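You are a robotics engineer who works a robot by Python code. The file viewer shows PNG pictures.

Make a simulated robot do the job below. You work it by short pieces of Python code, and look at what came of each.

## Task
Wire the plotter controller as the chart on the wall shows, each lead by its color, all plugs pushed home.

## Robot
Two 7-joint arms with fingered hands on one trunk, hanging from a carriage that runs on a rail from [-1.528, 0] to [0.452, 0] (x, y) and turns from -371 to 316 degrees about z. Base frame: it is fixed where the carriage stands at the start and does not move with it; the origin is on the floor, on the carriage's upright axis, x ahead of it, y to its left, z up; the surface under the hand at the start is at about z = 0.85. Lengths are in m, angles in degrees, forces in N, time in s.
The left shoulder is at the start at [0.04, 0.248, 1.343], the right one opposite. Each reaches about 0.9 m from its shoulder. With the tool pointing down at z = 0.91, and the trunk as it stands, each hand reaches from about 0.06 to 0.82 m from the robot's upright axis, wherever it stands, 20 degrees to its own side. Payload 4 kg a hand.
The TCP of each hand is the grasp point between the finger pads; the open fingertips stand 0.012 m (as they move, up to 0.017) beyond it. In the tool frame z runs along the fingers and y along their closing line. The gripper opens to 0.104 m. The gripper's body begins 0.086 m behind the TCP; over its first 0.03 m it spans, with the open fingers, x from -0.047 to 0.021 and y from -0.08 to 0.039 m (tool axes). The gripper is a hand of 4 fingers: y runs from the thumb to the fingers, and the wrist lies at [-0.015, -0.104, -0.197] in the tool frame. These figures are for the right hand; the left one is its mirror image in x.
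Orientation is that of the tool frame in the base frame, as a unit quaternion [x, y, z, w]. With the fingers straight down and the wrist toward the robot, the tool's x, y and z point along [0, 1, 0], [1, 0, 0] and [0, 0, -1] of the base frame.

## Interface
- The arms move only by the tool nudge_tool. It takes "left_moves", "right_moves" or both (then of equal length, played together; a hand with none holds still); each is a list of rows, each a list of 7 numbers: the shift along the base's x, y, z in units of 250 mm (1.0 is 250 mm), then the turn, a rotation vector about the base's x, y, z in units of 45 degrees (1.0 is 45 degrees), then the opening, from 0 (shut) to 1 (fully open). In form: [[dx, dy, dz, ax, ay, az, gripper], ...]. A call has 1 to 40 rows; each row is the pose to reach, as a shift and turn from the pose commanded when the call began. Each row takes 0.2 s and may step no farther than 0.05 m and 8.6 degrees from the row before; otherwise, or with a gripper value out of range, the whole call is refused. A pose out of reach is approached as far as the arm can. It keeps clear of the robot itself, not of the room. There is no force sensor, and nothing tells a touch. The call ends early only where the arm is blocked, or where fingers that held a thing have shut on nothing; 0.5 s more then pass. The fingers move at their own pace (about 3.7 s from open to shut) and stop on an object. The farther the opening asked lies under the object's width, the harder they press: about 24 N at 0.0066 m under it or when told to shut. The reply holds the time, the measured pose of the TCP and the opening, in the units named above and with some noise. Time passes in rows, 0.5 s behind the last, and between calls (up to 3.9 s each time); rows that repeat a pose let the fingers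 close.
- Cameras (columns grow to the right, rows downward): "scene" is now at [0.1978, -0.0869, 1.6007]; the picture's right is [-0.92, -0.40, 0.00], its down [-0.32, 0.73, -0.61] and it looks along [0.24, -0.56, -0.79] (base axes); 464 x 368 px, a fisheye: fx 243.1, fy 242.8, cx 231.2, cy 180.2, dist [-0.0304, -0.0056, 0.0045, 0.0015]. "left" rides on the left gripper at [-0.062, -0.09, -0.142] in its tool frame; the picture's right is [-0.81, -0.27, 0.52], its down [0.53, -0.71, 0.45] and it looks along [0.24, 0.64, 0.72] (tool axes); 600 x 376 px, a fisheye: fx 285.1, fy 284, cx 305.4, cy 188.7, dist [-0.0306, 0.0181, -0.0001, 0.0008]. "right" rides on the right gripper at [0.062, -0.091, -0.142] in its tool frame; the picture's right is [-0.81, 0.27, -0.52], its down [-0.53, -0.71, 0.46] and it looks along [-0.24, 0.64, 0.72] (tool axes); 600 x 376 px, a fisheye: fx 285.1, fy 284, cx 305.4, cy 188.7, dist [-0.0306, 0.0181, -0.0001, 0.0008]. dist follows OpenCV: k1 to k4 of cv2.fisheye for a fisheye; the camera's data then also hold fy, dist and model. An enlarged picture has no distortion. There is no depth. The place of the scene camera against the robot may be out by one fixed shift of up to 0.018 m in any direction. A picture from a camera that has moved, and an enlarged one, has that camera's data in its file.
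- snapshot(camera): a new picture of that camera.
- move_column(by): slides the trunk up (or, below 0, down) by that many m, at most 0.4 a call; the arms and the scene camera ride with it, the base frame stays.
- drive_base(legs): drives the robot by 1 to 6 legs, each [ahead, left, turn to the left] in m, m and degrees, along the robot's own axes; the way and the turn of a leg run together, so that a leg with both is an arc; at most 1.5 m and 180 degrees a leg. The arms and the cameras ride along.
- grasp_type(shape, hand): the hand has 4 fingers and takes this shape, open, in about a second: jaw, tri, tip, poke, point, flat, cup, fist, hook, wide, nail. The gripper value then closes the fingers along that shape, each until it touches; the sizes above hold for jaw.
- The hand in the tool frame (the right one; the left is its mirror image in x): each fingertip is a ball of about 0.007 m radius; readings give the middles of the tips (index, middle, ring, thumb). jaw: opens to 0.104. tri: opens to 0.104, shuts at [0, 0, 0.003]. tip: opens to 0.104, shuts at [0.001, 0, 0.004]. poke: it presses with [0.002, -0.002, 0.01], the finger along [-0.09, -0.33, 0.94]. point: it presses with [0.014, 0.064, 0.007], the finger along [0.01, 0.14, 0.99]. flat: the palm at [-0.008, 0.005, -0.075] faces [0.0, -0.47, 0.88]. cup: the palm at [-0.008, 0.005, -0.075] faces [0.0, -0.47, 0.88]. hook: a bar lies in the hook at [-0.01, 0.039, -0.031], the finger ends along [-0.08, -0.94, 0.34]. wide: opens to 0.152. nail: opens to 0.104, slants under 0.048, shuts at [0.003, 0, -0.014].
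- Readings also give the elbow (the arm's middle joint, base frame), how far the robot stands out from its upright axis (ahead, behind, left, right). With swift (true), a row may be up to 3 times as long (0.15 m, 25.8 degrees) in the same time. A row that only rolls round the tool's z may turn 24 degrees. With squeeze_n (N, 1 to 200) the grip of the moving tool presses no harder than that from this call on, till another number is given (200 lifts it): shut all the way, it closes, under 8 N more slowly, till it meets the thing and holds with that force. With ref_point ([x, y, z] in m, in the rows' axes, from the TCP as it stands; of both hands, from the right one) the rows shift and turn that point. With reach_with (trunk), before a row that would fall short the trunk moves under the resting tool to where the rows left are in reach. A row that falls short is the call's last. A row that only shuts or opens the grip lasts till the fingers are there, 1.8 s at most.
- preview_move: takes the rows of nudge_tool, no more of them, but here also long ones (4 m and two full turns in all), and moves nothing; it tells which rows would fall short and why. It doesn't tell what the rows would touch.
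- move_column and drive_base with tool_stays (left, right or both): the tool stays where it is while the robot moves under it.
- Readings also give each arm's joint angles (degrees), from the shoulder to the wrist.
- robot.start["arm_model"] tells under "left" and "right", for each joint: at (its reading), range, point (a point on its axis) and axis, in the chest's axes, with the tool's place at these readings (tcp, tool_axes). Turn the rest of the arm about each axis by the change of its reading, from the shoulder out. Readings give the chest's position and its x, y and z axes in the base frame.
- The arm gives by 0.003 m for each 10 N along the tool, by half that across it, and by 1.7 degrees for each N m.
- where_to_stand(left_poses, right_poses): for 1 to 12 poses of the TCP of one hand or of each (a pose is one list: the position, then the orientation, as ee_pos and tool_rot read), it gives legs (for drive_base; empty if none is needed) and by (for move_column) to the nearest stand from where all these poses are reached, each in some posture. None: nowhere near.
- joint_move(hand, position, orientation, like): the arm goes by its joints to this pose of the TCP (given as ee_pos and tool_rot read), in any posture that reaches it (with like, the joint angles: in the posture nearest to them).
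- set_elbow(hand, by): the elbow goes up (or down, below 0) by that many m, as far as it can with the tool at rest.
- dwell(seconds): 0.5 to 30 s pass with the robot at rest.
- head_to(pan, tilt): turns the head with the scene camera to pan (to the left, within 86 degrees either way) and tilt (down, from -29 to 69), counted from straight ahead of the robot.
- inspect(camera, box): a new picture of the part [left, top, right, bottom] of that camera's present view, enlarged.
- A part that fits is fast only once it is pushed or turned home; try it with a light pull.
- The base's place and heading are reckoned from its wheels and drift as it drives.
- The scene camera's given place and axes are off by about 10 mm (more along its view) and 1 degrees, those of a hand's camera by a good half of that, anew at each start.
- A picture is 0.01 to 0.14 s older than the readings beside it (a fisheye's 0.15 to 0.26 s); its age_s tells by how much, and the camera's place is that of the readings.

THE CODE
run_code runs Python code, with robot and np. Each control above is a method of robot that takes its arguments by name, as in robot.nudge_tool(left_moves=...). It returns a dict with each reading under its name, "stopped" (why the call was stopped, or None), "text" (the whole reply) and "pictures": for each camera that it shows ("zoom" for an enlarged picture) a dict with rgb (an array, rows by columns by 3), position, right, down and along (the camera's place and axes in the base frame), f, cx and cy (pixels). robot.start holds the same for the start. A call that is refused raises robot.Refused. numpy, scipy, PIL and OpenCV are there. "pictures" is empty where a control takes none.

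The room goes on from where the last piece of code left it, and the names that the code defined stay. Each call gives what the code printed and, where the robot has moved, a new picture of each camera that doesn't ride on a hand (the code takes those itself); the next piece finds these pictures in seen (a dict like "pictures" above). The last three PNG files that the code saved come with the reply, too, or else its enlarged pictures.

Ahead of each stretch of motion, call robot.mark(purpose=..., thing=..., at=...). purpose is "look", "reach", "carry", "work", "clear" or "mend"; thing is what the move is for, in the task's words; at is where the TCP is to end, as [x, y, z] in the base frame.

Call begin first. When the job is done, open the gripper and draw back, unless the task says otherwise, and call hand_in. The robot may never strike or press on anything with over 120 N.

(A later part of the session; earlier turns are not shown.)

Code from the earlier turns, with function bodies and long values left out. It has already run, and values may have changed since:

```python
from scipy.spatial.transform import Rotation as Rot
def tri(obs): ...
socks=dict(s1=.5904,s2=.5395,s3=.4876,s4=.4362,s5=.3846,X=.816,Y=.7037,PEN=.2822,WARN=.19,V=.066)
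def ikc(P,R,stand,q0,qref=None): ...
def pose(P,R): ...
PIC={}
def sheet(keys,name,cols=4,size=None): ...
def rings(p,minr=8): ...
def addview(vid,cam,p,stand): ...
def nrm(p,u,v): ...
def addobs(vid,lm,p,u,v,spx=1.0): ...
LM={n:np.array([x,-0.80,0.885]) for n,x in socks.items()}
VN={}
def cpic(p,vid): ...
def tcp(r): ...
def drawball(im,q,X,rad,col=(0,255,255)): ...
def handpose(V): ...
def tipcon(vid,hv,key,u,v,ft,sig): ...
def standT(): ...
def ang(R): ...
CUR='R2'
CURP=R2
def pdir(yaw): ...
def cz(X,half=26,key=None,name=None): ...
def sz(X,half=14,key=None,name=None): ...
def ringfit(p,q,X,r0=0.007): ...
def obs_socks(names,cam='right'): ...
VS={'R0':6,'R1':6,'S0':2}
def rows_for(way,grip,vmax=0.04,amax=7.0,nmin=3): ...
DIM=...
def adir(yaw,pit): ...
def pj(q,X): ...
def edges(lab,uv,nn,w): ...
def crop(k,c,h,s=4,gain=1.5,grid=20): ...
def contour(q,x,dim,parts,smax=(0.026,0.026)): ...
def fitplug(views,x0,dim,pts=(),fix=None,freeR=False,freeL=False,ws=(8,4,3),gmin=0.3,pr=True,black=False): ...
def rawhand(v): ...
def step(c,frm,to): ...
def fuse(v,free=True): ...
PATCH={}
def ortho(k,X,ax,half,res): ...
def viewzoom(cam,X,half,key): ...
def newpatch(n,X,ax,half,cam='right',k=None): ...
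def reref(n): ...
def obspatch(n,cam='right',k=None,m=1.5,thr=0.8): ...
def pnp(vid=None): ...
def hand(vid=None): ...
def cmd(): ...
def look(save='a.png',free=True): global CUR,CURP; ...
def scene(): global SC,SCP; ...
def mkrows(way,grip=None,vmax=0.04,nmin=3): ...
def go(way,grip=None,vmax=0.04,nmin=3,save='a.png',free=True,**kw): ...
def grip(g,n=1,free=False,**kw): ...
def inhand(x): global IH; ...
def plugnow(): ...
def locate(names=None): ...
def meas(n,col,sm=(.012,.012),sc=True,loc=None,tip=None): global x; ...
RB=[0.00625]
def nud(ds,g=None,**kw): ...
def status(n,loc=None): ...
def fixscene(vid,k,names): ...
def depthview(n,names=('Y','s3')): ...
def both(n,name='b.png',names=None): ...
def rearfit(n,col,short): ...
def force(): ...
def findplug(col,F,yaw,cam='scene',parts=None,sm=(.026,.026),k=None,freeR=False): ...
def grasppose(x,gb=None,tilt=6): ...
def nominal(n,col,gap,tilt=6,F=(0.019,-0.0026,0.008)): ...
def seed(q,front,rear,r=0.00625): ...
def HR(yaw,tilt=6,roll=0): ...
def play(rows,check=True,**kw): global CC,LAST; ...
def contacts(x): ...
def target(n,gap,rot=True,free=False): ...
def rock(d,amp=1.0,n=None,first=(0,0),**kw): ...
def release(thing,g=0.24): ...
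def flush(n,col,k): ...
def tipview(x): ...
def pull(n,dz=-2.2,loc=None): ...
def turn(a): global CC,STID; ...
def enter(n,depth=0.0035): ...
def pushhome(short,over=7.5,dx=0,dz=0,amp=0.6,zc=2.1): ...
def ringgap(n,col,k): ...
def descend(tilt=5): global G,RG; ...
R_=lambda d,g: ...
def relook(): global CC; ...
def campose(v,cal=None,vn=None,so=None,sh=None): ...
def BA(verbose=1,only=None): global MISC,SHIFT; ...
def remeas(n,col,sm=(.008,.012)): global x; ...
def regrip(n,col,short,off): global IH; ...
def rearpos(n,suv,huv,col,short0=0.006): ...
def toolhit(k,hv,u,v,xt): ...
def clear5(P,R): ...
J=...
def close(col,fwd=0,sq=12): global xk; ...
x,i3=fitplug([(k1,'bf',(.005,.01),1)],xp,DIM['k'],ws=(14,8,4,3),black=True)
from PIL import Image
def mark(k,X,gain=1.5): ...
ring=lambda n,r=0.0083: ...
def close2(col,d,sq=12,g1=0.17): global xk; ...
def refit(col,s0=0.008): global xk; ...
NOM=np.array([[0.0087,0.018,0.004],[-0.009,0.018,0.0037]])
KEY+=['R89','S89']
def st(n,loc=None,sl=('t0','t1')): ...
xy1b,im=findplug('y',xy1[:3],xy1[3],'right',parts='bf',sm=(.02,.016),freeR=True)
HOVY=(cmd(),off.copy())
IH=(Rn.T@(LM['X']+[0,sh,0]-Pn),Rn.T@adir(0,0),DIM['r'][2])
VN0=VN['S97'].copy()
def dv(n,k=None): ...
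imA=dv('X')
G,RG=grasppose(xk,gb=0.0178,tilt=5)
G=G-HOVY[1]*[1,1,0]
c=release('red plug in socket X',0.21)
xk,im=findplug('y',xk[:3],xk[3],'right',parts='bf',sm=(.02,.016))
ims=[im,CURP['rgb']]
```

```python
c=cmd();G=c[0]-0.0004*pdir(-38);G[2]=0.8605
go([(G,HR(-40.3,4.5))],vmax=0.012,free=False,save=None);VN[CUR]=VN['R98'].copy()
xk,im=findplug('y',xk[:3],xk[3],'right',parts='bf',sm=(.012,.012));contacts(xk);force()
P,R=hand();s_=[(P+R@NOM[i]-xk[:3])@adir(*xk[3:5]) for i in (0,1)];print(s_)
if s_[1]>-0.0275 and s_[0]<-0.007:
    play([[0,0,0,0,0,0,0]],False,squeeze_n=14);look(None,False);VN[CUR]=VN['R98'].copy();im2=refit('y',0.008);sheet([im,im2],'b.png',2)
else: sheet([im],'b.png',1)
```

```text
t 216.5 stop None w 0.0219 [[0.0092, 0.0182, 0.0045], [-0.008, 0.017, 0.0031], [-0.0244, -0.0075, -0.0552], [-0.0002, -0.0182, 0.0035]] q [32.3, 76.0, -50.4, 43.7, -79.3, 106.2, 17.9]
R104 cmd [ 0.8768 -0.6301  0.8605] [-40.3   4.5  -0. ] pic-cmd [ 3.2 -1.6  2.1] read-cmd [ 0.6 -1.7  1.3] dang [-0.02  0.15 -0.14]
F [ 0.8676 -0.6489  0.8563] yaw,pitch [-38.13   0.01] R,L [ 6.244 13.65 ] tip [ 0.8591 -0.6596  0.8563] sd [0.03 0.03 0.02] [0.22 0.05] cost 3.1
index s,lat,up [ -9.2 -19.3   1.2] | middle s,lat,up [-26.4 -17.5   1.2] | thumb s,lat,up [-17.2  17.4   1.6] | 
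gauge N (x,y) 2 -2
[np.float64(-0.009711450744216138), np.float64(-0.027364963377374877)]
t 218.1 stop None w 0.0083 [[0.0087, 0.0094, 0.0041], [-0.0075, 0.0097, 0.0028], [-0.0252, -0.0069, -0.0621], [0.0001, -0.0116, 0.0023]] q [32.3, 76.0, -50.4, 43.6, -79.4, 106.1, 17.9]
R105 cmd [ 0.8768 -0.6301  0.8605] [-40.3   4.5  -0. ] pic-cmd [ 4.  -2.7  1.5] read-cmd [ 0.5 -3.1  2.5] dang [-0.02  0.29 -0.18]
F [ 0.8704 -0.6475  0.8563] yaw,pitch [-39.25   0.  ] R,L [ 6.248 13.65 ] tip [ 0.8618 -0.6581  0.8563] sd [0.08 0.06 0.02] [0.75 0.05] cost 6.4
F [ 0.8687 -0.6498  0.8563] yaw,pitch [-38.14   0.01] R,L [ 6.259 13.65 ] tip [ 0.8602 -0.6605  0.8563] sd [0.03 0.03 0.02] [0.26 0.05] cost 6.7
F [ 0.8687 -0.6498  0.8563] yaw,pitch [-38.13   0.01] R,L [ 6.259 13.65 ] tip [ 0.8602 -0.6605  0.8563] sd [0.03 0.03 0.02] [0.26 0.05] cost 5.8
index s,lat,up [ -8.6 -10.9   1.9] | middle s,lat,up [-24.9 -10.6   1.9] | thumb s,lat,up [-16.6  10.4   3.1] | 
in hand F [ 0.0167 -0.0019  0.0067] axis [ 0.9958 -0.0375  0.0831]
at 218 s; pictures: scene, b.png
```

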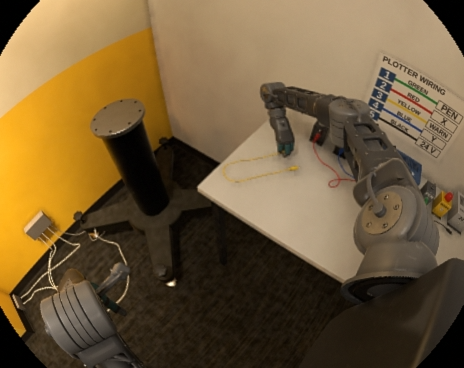

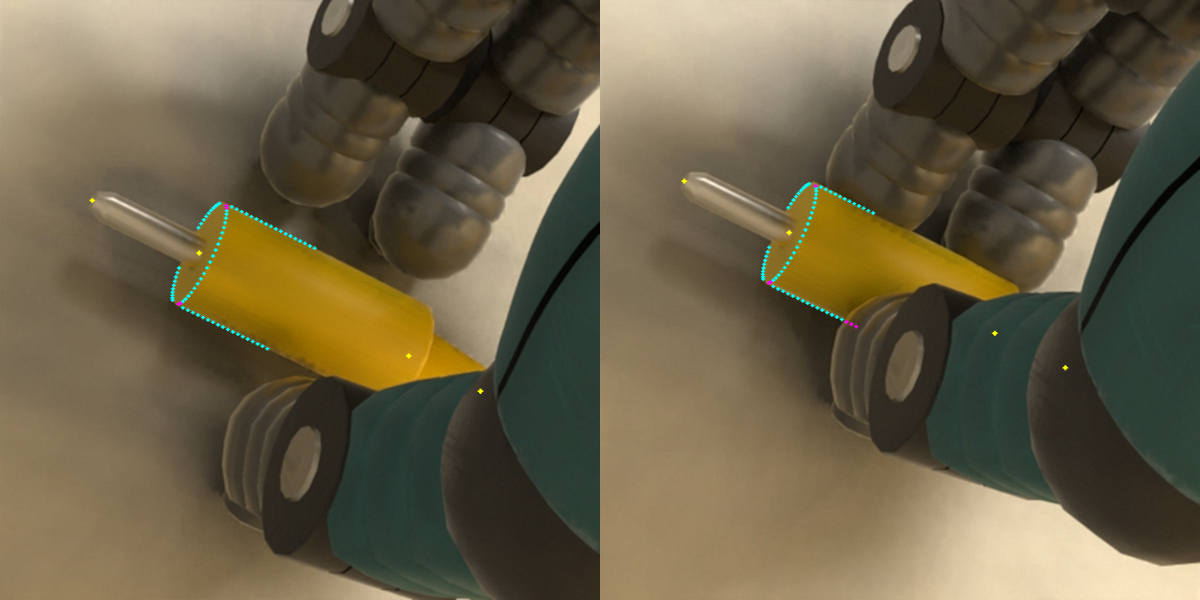

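```python
robot.mark(purpose='carry',thing='yellow plug to socket 3',at=(LM['s3']+[0,0.04,0.005]).tolist())
c=cmd()
go([(c[0]+[-0.001,0.003,0.025],c[1]),(np.array([0.83,-0.58,0.98]),HR(-20,5)),(np.array([0.735,-0.50,1.05]),HR(10,5))],save=None)
turn(-24)
ks=obs_socks(['s3','WARN'],'scene');ks+=obs_socks(['s3','WARN'])
print([obspatch(n) for n in PATCH]);print([obspatch(n,'scene') for n in PATCH])
k=sz(np.array([0.65,-0.60,0.88]),75,'w');Image.fromarray(PIC[k]['rgb']).resize((928,928),Image.LANCZOS).save('c.png')
sheet([mark(k_,ring(k_.split('_')[1])) for k_ in ks],'b.png',2)
```

```text
t 220.8 stop None w 0.0077 [[0.0087, 0.0094, 0.0041], [-0.009, 0.0097, 0.0031], [-0.0249, -0.0053, -0.0659], [0.0001, -0.0116, 0.0023]] q [33.0, 128.2, -56.2, 126.1, -71.2, 96.8, 8.8]
R106 cmd [ 0.735 -0.5    1.05 ] [10.  5. -0.] pic-cmd [ 1.8 -1.5  1.5] read-cmd [ 0.7 -0.3 -0.1] dang [ 0.04 -0.04 -0.18]
stopped None
time_s 222.6
right_ee_pos [0.5074, -0.5768, 1.0502]
right_grip_width 0.0077
robot x, y, heading [0.4444, -0.0014, -9.9]
chest position [0.4455, -0.0011, 1.2538]
R107 cmd [ 0.5102 -0.5739  1.05  ] [-13.64   5.    -0.  ] pic-cmd [ 2.4 -2.5  0.7] read-cmd [-0.4 -2.3  0.2] dang [-0.01  0.11  0.08]
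S107_s3 off mm [-1.11  0.    0.75] px [ 2.7 -0.7] r 7.88 inl 0.15
S107_WARN off mm [4.11 0.   0.56] px [-8.8 -2.3] r 8.15 inl 0.88
R107_s3 off mm [ 3.11  0.   -0.92] px [-12.7  23.5] r 8.13 inl 1.0
R107_WARN off mm [4.7  0.   1.42] px [-8.8  6.7] r 8.18 inl 0.76
[('t0', 0.97, [3.5, 0.5, 0.0]), ('t1', 0.97, [3.5, 0.6, 0.0]), ('t2', 0.97, [3.6, 0.4, 0.0]), ('t3', 0.97, [3.5, 0.2, 0.0]), ('t4', 0.98, [3.5, 0.1, 0.0]), ('t5', 0.98, [3.5, 0.1, 0.0]), ('u0', 0.99, [2.8, -1.1, -0.0]), ('u1', 0.98, [2.7, -1.2, -0.0])]
[('t0', 0.97, [3.8, 0.5, 0.0]), ('t1', 0.89, [3.8, 0.6, 0.0]), ('t2', 0.11), ('t3', 0.09), ('t4', 0.19), ('t5', 0.41), ('u0', 0.8, [3.8, -1.1, -0.0]), ('u1', 0.13)]
at 223 s; pictures: scene, a.png, c.png, b.png
```

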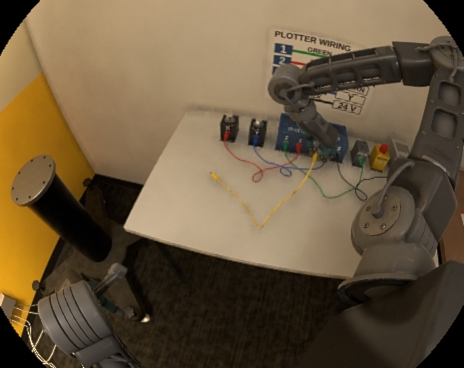

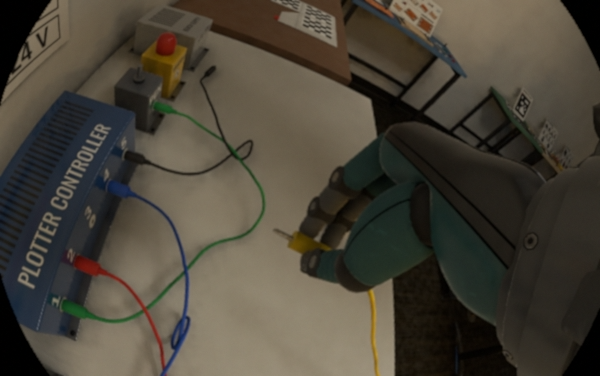

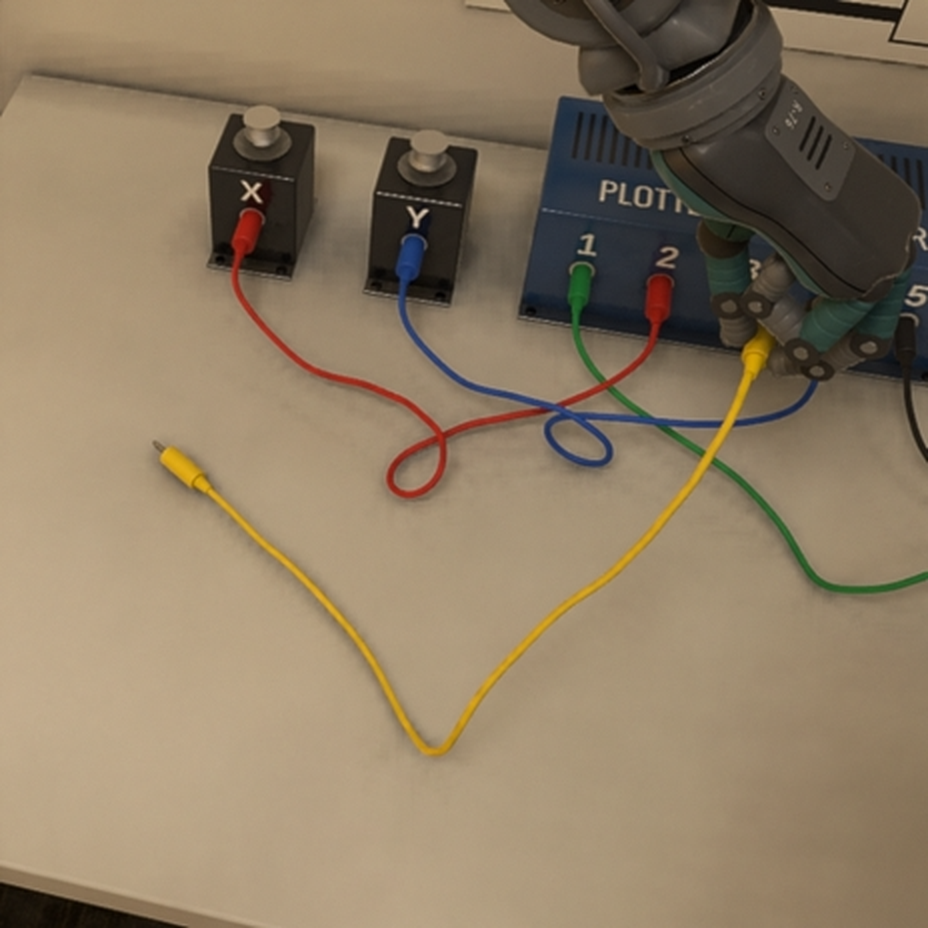

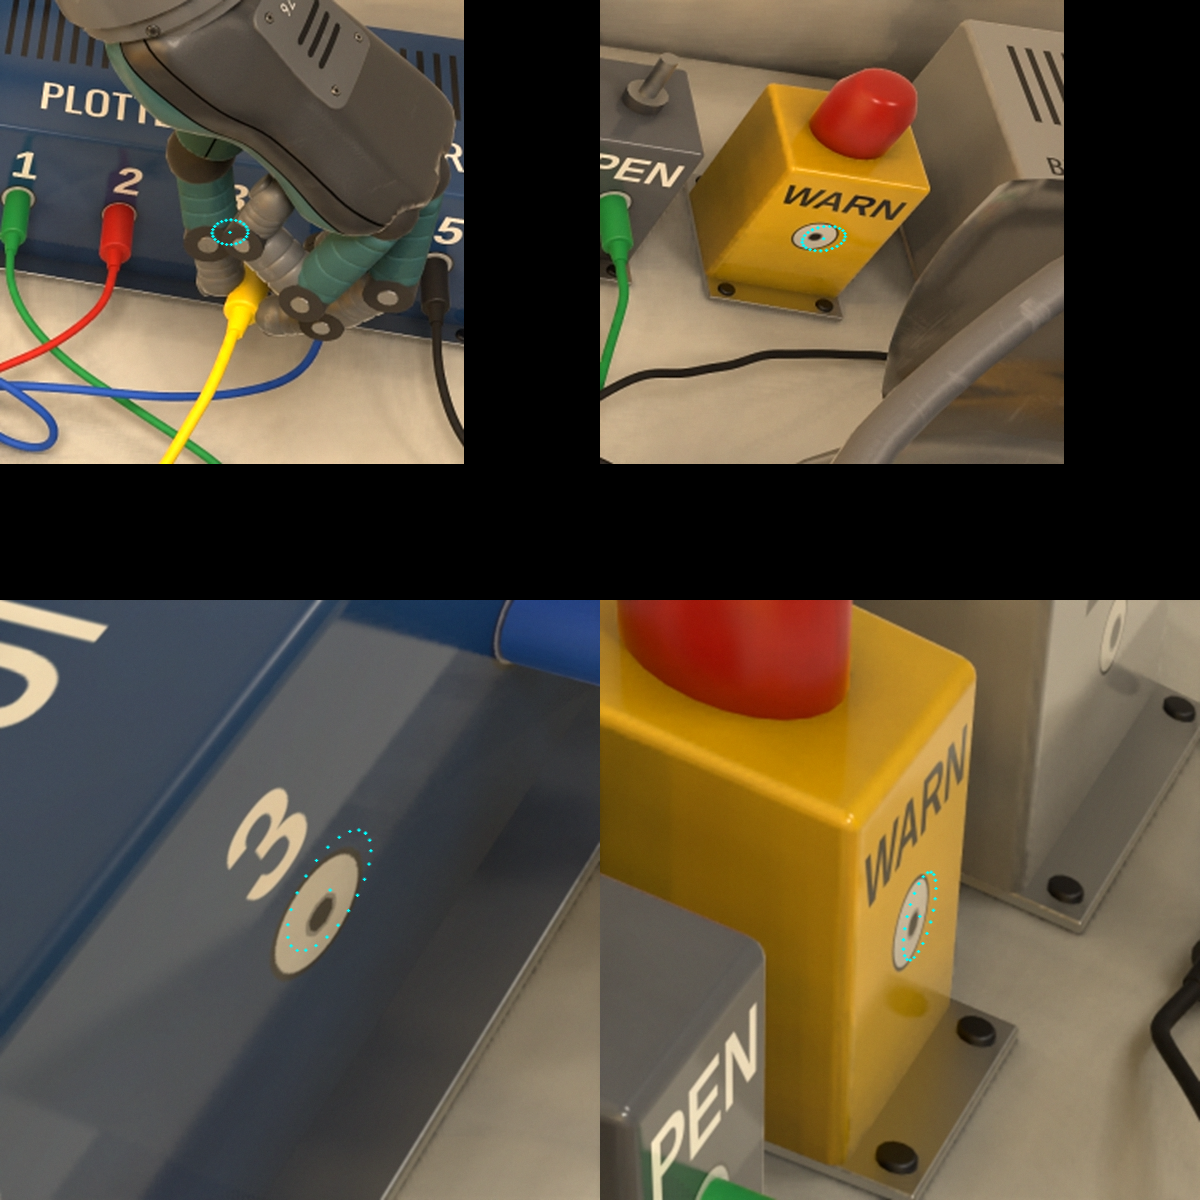

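```python
old={n:LM[n].copy() for n in socks}
KEY+=['R107','S107'];BA(1,KEY)
print({n:((LM[n]-old[n])*1000).round(2).tolist() for n in socks})
xp=plugnow();k1=cz(xp[:3],30,'p');k2=sz(xp[:3]+[0,0.02,0],14);xa,i3=fitplug([(k1,'bf',(.008,.012),1)],xp,DIM['y']);print(xp)
xb,i3=fitplug([(k1,'bf',(.008,.012),1),(k2,'re',None,2)],xa[:5],DIM['y']);inhand(0.5*(xa+xb));contacts(0.5*(xa+xb));sheet(i3,'b.png',2)
def clearn(P,R,n,rb):
    out={}
    for a,b in(('id','ip'),('ip','im'),('md','mp'),('mp','mm')):
        X=np.array([P+R@(np.array(J[a])*(1-t)+np.array(J[b])*t) for t in np.linspace(0,1,8)])
        d=min(np.linalg.norm(X-(LM[n]+[0,s,0]),axis=1).min()-r for s,r in [(s,rb) for s in np.arange(0,0.027,0.002)]+[(0.032,0.004),(0.036,0.003)])
        out[a+b]=float(round((d-0.0095)*1000,1))
    return out
def rolled(T,n,a):
    dR=Rot.from_euler('y',a,degrees=True).as_matrix();return LM[n]+dR@(T[0]-LM[n]),dR@T[1]
for a in(0,4,8):
    T=rolled(target('s3',-0.0137,free=True),'s3',a);print(a,T[0],ang(T[1]),clearn(*T,'s4',0.0075),ikc(T[0],T[1],(0.4445,-10,1.254),np.array([0,95,-30,70,-90,85,-15.]))[0].round())
q9=cpic(CURP,CUR);qs=cpic(PIC['S107_w'],'S107')
def cordtri(qa,pts,qb,poly):
    poly=np.array(poly,float);t=np.linspace(0,len(poly)-1,300);PP=np.c_[np.interp(t,np.arange(len(poly)),poly[:,0]),np.interp(t,np.arange(len(poly)),poly[:,1])]
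    for uv in pts: print(min((tri([(qa,*uv),(qb,*p)]) for p in PP),key=lambda t:t[1][0]))
cordtri(q9,[(160,212),(175,232),(184,256),(188,285)],qs,np.array([(815,383),(805,403),(780,418),(740,424),(660,420),(590,416)])/2)
```

```text
chi2 48.4 n 702 236 shift [-0.0061  0.007   0.    ]
scene [-0.0535 -0.2793  0.251 ] [-0.0069  0.011   0.008  -0.    ]
right [ 0.1292 -0.1424  0.0676] [-0.0066 -0.0034 -0.0052 -0.0004]
stands {0: array([-0.0002,  0.0006, -0.0003]), 2: array([ 0.0013, -0.0002, -0.0004]), 3: array([-0.0008,  0.0004,  0.    ]), 4: array([0.0012, 0.0004, 0.002 ]), 5: array([-0.    ,  0.0003, -0.0012])}
table,sockz,y,slope [ 0.8501  0.8901 -0.7752 -0.0024]
{'s1': [0.01, 0.02, -0.0], 's2': [0.01, 0.02, -0.0], 's3': [0.01, 0.01, -0.0], 's4': [0.01, 0.01, -0.01], 's5': [0.01, 0.01, -0.0], 'X': [-0.0, 0.02, 0.01], 'Y': [0.0, 0.02, 0.0], 'PEN': [-0.01, 0.04, 0.0], 'WARN': [0.01, 0.04, 0.02], 'V': [0.02, 0.0, -0.0]}
F [ 0.5057 -0.5928  1.0454] yaw,pitch [-11.81   2.08] R,L [ 6.25 13.65] tip [ 0.5029 -0.6062  1.0459] sd [0.31 0.24 0.61] [0.17 0.2 ] cost 4.5
[  0.5054  -0.5928   1.0448 -11.6744   0.2862]
F [ 0.5053 -0.5925  1.0445] yaw,pitch [-11.65   2.2 ] R,L [ 6.259 13.65 ] tip [ 0.5025 -0.6058  1.045 ] sd [0.08 0.06 0.15] [0.16 0.19] cost 16.4
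in hand F [ 0.0166 -0.002   0.0066] axis [ 0.998  -0.0365  0.0508]
index s,lat,up [ -8.4 -11.1   2.2] | middle s,lat,up [-26.1 -10.7   2.3] | thumb s,lat,up [-16.3  10.3   3.5] | 
0 [ 0.4809 -0.7583  0.8959] [-2.21  2.92  0.29] {'idip': 7.5, 'ipim': 18.5, 'mdmp': 4.0, 'mpmm': 19.9} [ -5. 111. -50.  87. -78.  72. -22.]
4 [ 0.4813 -0.7583  0.8959] [-2.    3.07  4.29] {'idip': 9.5, 'ipim': 21.9, 'mdmp': 5.9, 'mpmm': 23.4} [-11. 110. -44.  85. -79.  77. -21.]
8 [ 0.4817 -0.7583  0.896 ] [-1.79  3.2   8.29] {'idip': 11.6, 'ipim': 25.2, 'mdmp': 7.9, 'mpmm': 26.8} [-17. 108. -38.  83. -81.  81. -20.]
(array([ 0.4388, -0.7014,  0.8822]), [0.0, 0.0])
(array([ 0.4602, -0.6757,  0.8888]), [0.0, 0.0])
(array([ 0.4875, -0.6582,  0.8977]), [0.0002, 0.0002])
(array([ 0.5196, -0.6469,  0.9045]), [0.0, 0.0])
at 223 s; pictures: b.png
```

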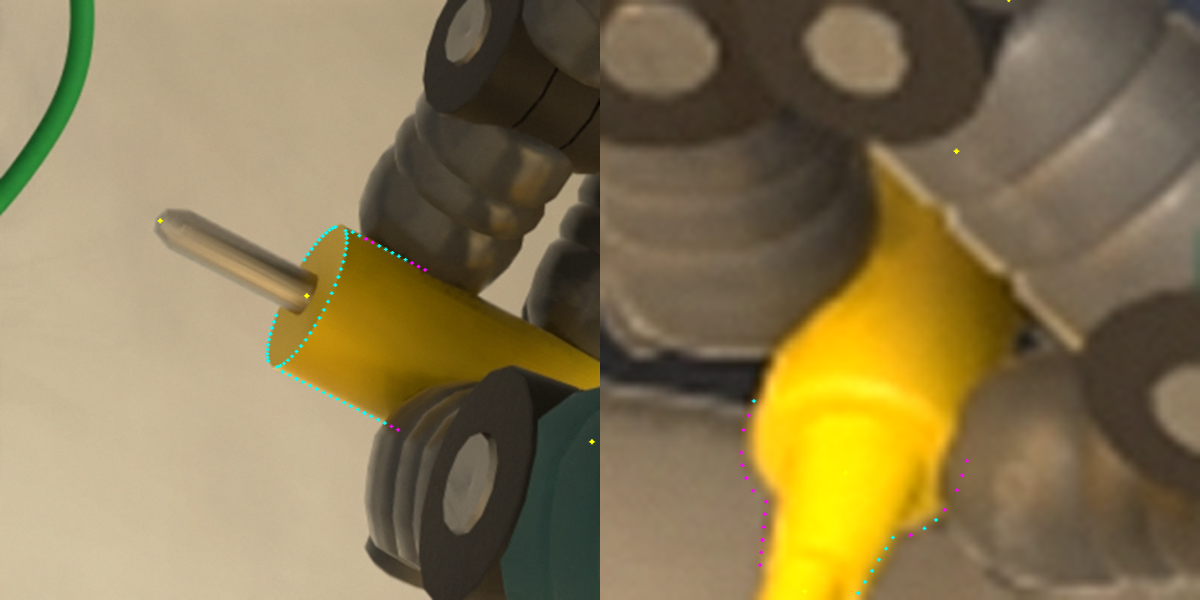

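```python
T=rolled(target('s3',0.012,free=True),'s3',7);print(T[0],ang(T[1]))
go([(T[0]+[0.006,0.05,0.09],HR(-6,4,4)),(T[0]+[0,0.006,0.026],T[1]),T])
VS[CUR]=np.array([1.5,1.5,1.5,4,4,4]);print([obspatch(m,'scene') for m in PATCH]);ks=obs_socks(['s3','WARN'],'scene');VS[SC]=1;pnp(SC)
meas('s3','y',(.008,.012));contacts(x);Image.fromarray(tipview(x)).save('c.png')
```

```text
[ 0.4816 -0.7326  0.896 ] [-1.84  3.17  7.29]
t 225.0 stop None w 0.0083 [[0.0087, 0.0094, 0.0041], [-0.009, 0.0097, 0.0031], [-0.0249, -0.0053, -0.0659], [0.0003, -0.0117, 0.0033]] q [19.1, 103.5, -62.8, 89.7, -91.6, 89.2, -15.6]
R108 cmd [ 0.4816 -0.7326  0.896 ] [-1.84  3.17  7.29] pic-cmd [ 1.4 -1.8  0.5] read-cmd [-1.7 -2.  -0.3] dang [-0.24  0.15  0.06]
[('t0', 0.18), ('t1', 0.09), ('t2', 0.17), ('t3', 0.3), ('t4', 0.97, [-1.0, -0.0, 0.0]), ('t5', 0.97, [-1.0, 0.0, 0.0]), ('u0', 0.08), ('u1', 0.14)]
S108_s3 off mm [-0.94  0.    1.65] px [ 2.8 -2.1] r 8.05 inl 0.39
S108_WARN off mm [-0.07  0.   -1.04] px [-1.1  1.5] r 6.9 inl 0.31
pnp S108 [ 0.   -0.03  0.04] [ 0.06 -0.01 -0.01] chi2 0.2 n 2
[None, ('t1', 0.98, [0.2, 1.1, 0.0]), ('t2', 0.97, [0.0, 1.0, 0.0]), ('t3', 0.97, [-0.1, 0.9, 0.0]), ('t4', 0.98, [-0.2, 0.8, 0.0]), ('t5', 0.99, [-0.3, 0.8, 0.0]), ('u0', 0.15), ('u1', 0.09)]
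pnp R108 [-0.02  0.02 -0.12] [-0.3  -1.13 -0.33] chi2 1.2 n 5
pred tip-sock [-0.41 10.09 -0.23] [-0.37  0.1 ]
F [ 0.4815 -0.7512  0.8893] yaw,pitch [-2.71 -2.21] R,L [ 6.25 13.65] tip [ 0.4808 -0.7648  0.8888] sd [0.45 0.21 0.59] [0.19 0.23] cost 7.9
F [ 0.4811 -0.751   0.8889] yaw,pitch [-2.44 -2.26] R,L [ 6.255 13.65 ] tip [ 0.4806 -0.7646  0.8883] sd [0.12 0.06 0.15] [0.17 0.21] cost 13.6
meas tip-sock [-1.58 10.57 -1.73]
index s,lat,up [ -7.8 -10.3   4.2] | middle s,lat,up [-25.5 -10.6   3.5] | thumb s,lat,up [-16.1  10.7   1.5] | 
tip px [303.801 296.173]
at 225 s; pictures: scene, a.png, b.png, c.png
```

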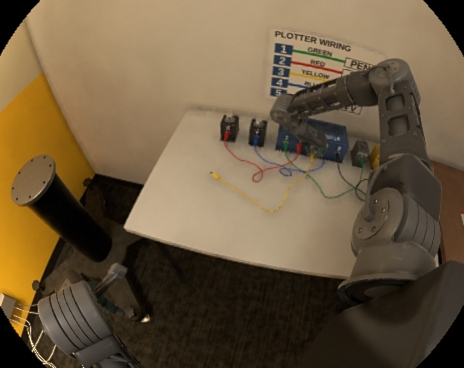

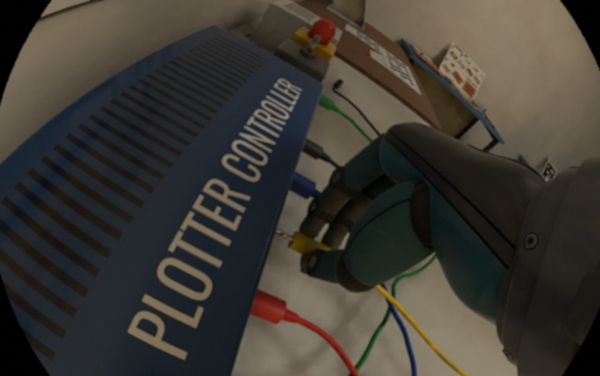

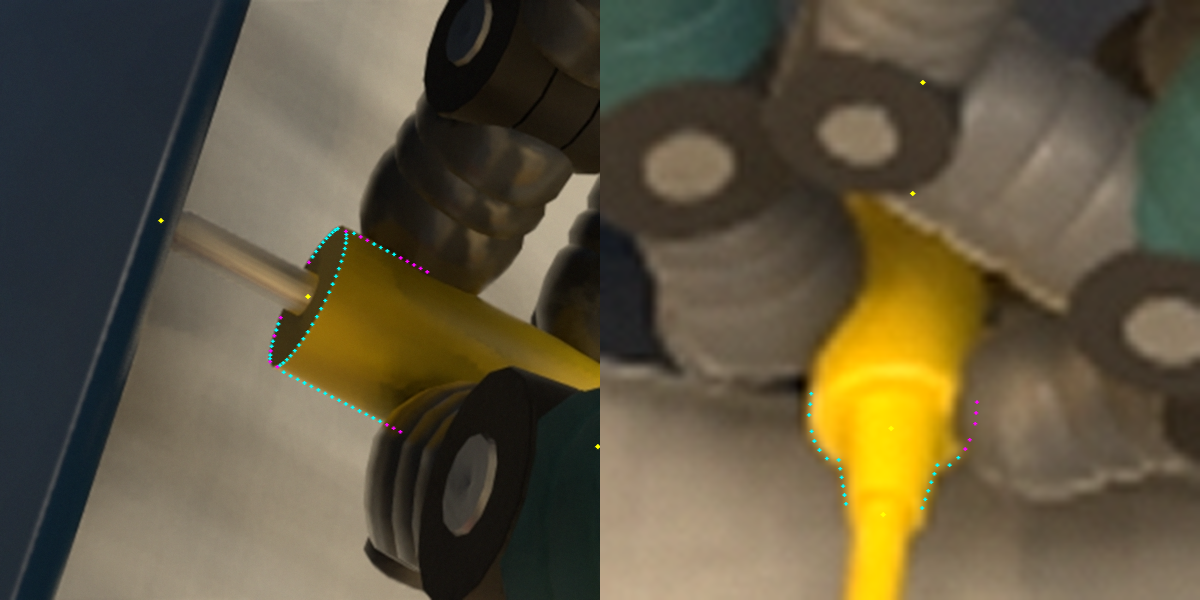

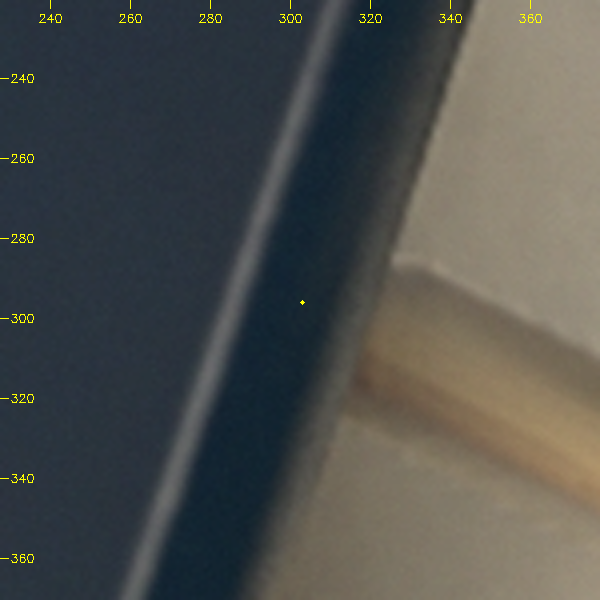

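```python
def meas2(n,col,sm=(.008,.012),sy=0.05,ay=None):
    "fit with the in-hand yaw held by the fingers"
    global x
    xp=plugnow();P,R=hand();ay=IH[1][1] if ay is None else ay;k1=cz(xp[:3],30,'p');k2=sz(xp[:3]+[0,0.02,0],12);bl=col=='k'
    fx=lambda x:[np.degrees(adir(x[3],x[4])@R[:,1]-ay)/sy]
    xa,_=fitplug([(k1,'bf',sm,1)],xp,DIM[col],black=bl,fix=fx);x,i3=fitplug([(k1,'bf',sm,1),(k2,'re',None,2)],xp,DIM[col],black=bl,fix=fx)
    print('meas tip-sock',((x[:3]+adir(*x[3:5])*x[6]-LM[n])*1000).round(2));sheet(i3,'b.png',2);return xa
xa=meas2('s3','y');contacts(x)
```

```text
F [ 0.4814 -0.751   0.889 ] yaw,pitch [-0.7  -2.31] R,L [ 6.25 13.65] tip [ 0.4812 -0.7646  0.8884] sd [0.52 0.24 0.69] [0.06 0.3 ] cost 18.5
F [ 0.4821 -0.7513  0.8899] yaw,pitch [-0.7  -2.19] R,L [ 6.244 13.65 ] tip [ 0.4819 -0.7649  0.8893] sd [0.12 0.06 0.16] [0.06 0.26] cost 21.3
meas tip-sock [-0.23 10.29 -0.73]
index s,lat,up [ -8.3 -11.    3.2] | middle s,lat,up [-26.  -10.7   2.5] | thumb s,lat,up [-16.   10.2   0.5] |
at 225 s; pictures: b.png
```

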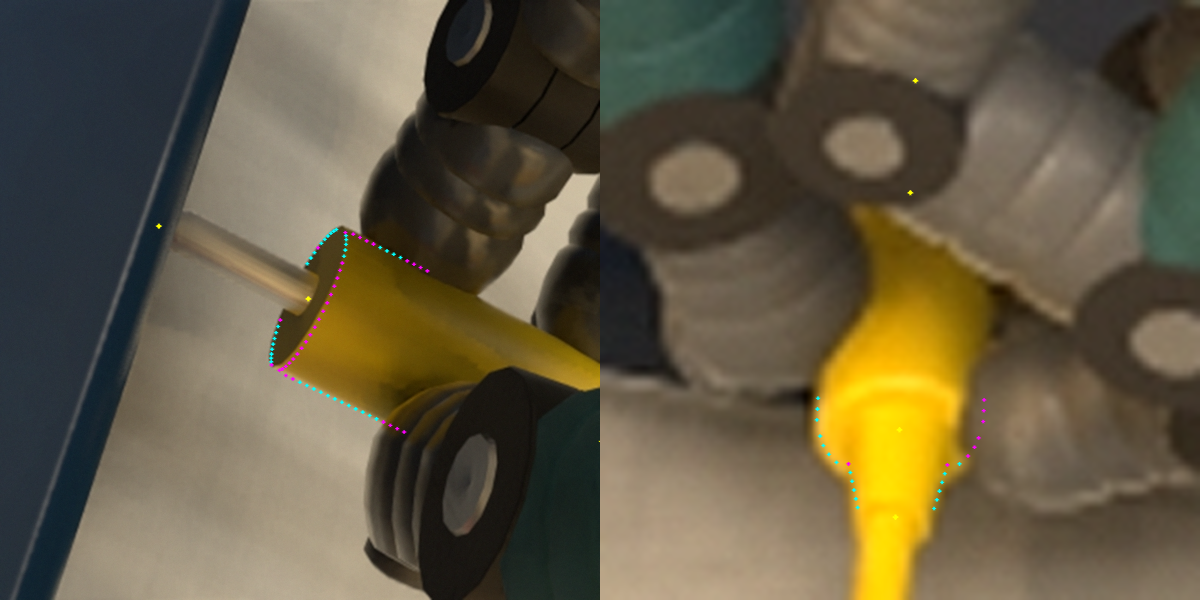

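```python
def meas3(n,col,sm=(.008,.012),parts='ba',sa=0.15):
    global x
    xp=plugnow();k1=cz(xp[:3],30,'p');k2=sz(xp[:3]+[0,0.02,0],12);bl=col=='k'
    fx=lambda x:[(x[3]-xp[3])/sa,(x[4]-xp[4])/sa]
    xa,_=fitplug([(k1,parts,sm,1)],xp,DIM[col],black=bl,fix=fx,ws=(4,3));x,i3=fitplug([(k1,parts,sm,1),(k2,'re',None,2)],xp,DIM[col],black=bl,fix=fx,ws=(6,4,3))
    print('pred',xp,'meas tip-sock',((x[:3]+adir(*x[3:5])*x[6]-LM[n])*1000).round(2));sheet(i3,'b.png',2);return xa
xa=meas3('s3','y');contacts(x);Image.fromarray(dv('s3')).save('c.png')
```

```text
F [ 0.4817 -0.7516  0.8896] yaw,pitch [-0.46  0.13] R,L [ 6.25 13.65] tip [ 0.4816 -0.7652  0.8897] sd [0.45 0.22 0.6 ] [0.14 0.14] cost 7.7
F [ 0.482  -0.7517  0.89  ] yaw,pitch [-0.5   0.13] R,L [ 6.246 13.65 ] tip [ 0.4819 -0.7653  0.89  ] sd [0.1  0.06 0.14] [0.12 0.14] cost 11.1
pred [ 0.4818 -0.7515  0.8898 -0.3728  0.1029] meas tip-sock [-0.27  9.86 -0.06]
index s,lat,up [ -8.6 -10.9   3.4] | middle s,lat,up [-26.3 -10.6   3.4] | thumb s,lat,up [-16.3  10.4   1. ] |
at 225 s; pictures: b.png, c.png
```

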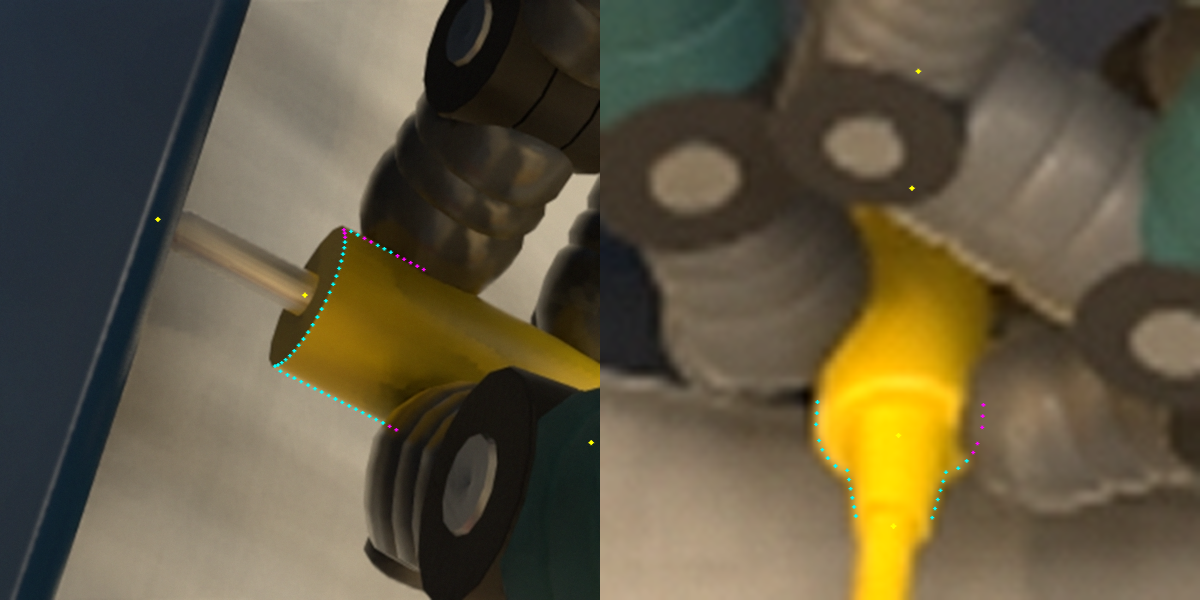

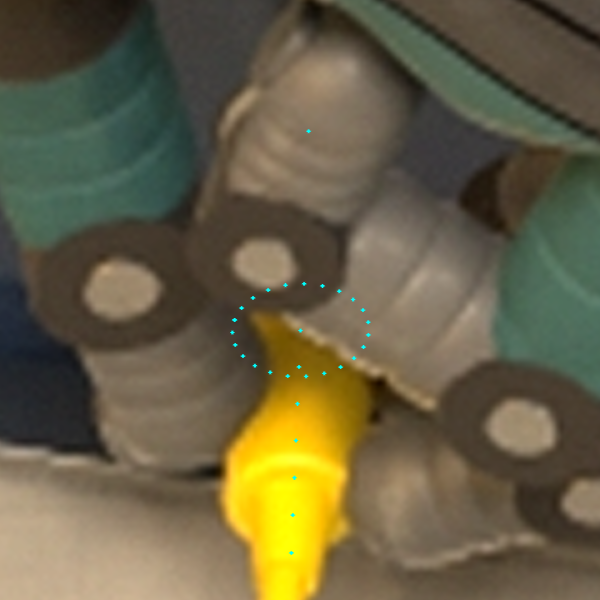

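```python
x[0]-=0.00015;x[2]-=0.0002;inhand(x)
robot.mark(purpose='work',thing='push yellow plug into socket 3',at=target('s3',-0.0137)[0].tolist())
enter('s3',0.002);st('s3',None,('t4','t5'))
```

```text
in hand F [ 0.0168 -0.002   0.0067] axis [ 0.9981 -0.0342  0.0506]
t 226.1 stop None w 0.0083 [[0.0087, 0.0094, 0.0041], [-0.009, 0.0097, 0.0031], [-0.0249, -0.0053, -0.0659], [0.0003, -0.0117, 0.0033]] q [19.0, 102.7, -62.3, 87.3, -92.2, 89.5, -17.6]
R109 cmd [ 0.4819 -0.7445  0.8963] [-1.48  3.04  7.3 ] pic-cmd [ 1.3 -1.2  1.5] read-cmd [-1.3 -2.   0.5] dang [-0.17  0.17  0.04]
[None, ('t1', 0.97, [-0.2, -1.0, 0.0]), ('t2', 0.97, [-0.6, -0.9, 0.0]), ('t3', 0.96, [-0.9, -0.9, 0.0]), ('t4', 0.98, [-1.3, -0.8, 0.0]), ('t5', 0.99, [-1.6, -0.8, 0.0]), ('u0', 0.17), ('u1', 0.09)]
pnp R109 [ 0.01 -0.04  0.05] [-0.22  1.08 -0.74] chi2 2.5 n 5
[('t4', 0.97, [-0.8, 0.5, 0.0]), ('t5', 0.97, [-0.8, 0.5, 0.0])]
pred tip-sock [ 0.21 -0.72  0.53] [-0.02  0.08] hand-cmd [-0.2 -0.6  0.2]
pnp S109 [-0.02 -0.03  0.04] [ 0.05 -0.02  0.01] chi2 0.2 n 2
gauge N (x,y) 2 2
at 226 s; pictures: scene, b.png
```

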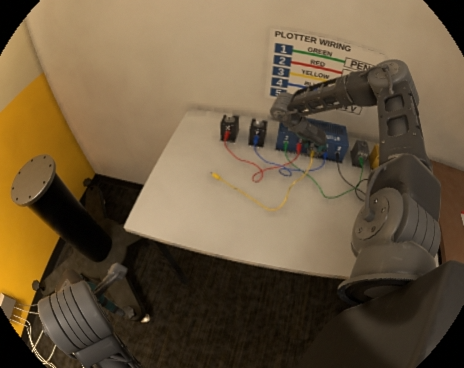

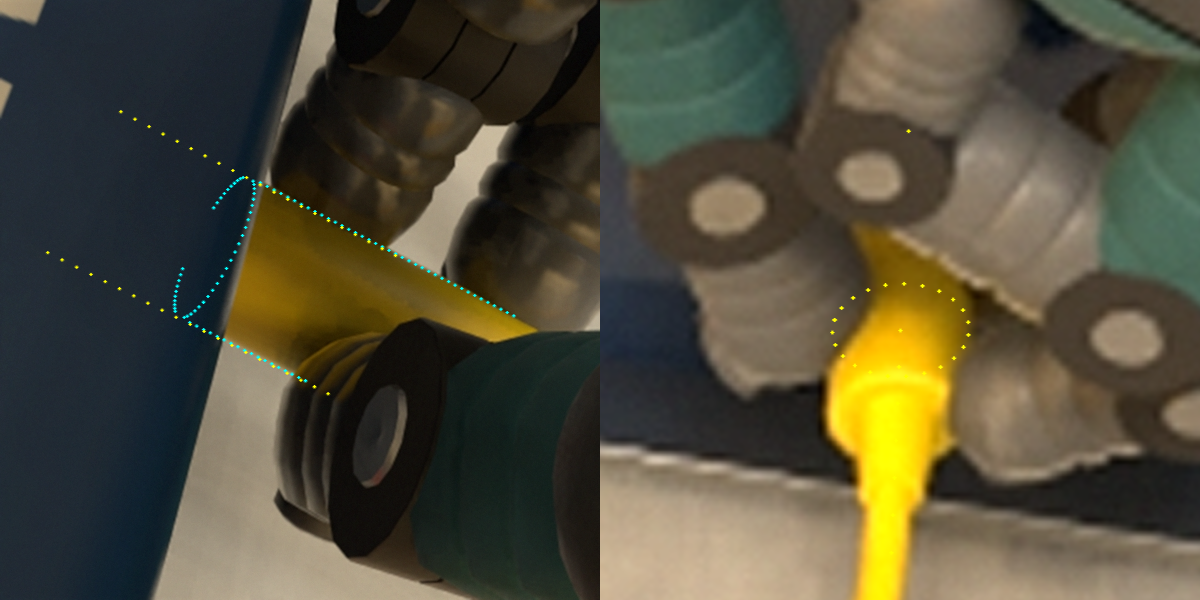

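```python
Q,_=standT()
play([R_((-0.1,-0.6,0),0.0),R_((-0.2,-2,0.1),0.0),R_((-0.2,-4,0.4),0.0),R_((-0.2,-6,0.6),0.0),R_((-0.2,-7.5,0.8),0.0)],False,squeeze_n=200);look(None,False);st('s3',None,('t4','t5'))
```

```text
t 227.6 stop None w 0.0073 [[0.0074, 0.0092, 0.0043], [-0.0116, 0.0094, 0.0021], [-0.0249, -0.0053, -0.0659], [-0.0014, -0.0099, 0.0018]] q [19.0, 102.0, -61.8, 85.5, -92.6, 89.8, -18.8]
R110 cmd [ 0.4817 -0.752   0.8971] [-1.48  3.04  7.3 ] pic-cmd [ 2.3 -1.7  1.3] read-cmd [ 0.1 -1.4  0.2] dang [-0.12  0.21  0.01]
[None, ('t1', 0.97, [0.5, -0.2, -0.0]), ('t2', 0.96, [0.3, -0.2, -0.0]), ('t3', 0.97, [0.1, -0.2, -0.0]), ('t4', 0.98, [-0.1, -0.2, 0.0]), ('t5', 0.99, [-0.3, -0.2, 0.0]), ('u0', 0.14), ('u1', 0.16)]
pnp R110 [ 0.    0.01 -0.02] [-0.81  0.26 -0.56] chi2 0.3 n 5
[('t4', 0.97, [-0.4, 0.0, 0.0]), ('t5', 0.97, [-0.4, 0.1, 0.0])]
pred tip-sock [ 0.6  -8.86  1.31] [-0.04  0.12] hand-cmd [ 0.4 -1.2  0.2]
pnp S110 [-0.   -0.01  0.02] [ 0.02 -0.01 -0.  ] chi2 0.0 n 2
gauge N (x,y) 2 2
at 228 s; pictures: scene, b.png
```

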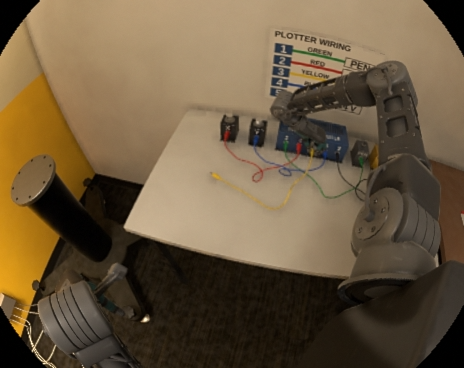

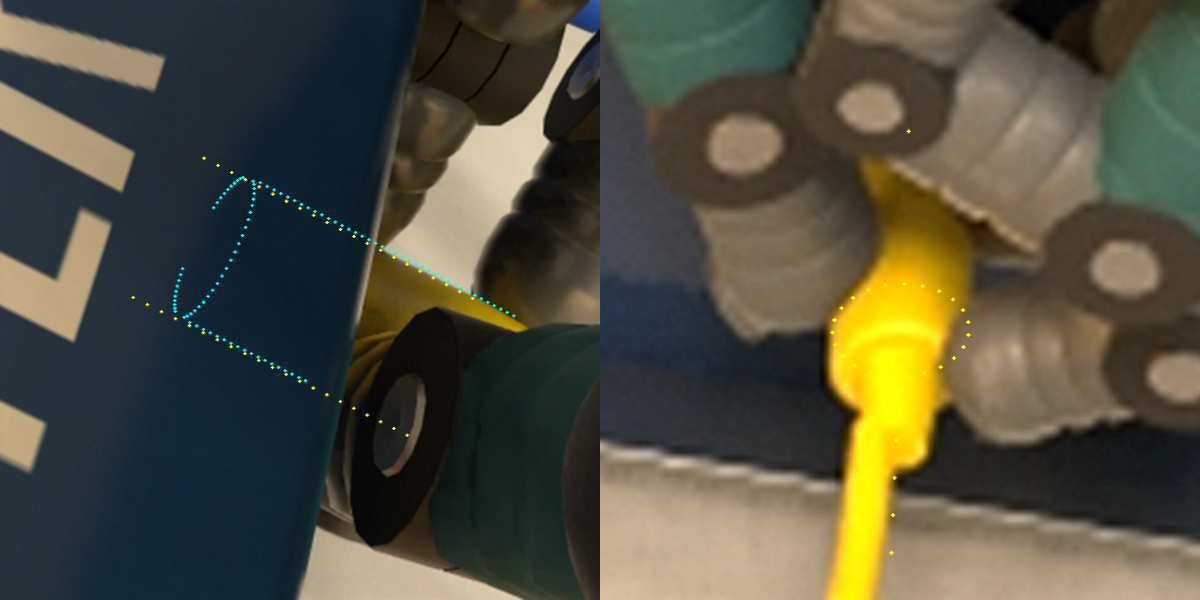

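```python
k=sz(LM['s3']+[0,0.03,0],12,'z2');im1=crop(k,(232,232),75,6,1.2)
k2=cz(LM['s3']+[0,0.035,0],50,'z2');sheet([im1,np.clip(PIC[k2]['rgb']*1.5,0,255).astype(np.uint8)],'b.png',2)
k=sz(np.array([0.65,-0.60,0.88]),75,'w');Image.fromarray(PIC[k]['rgb']).resize((928,928),Image.LANCZOS).save('c.png')
```

```text
at 228 s; pictures: b.png, c.png
```

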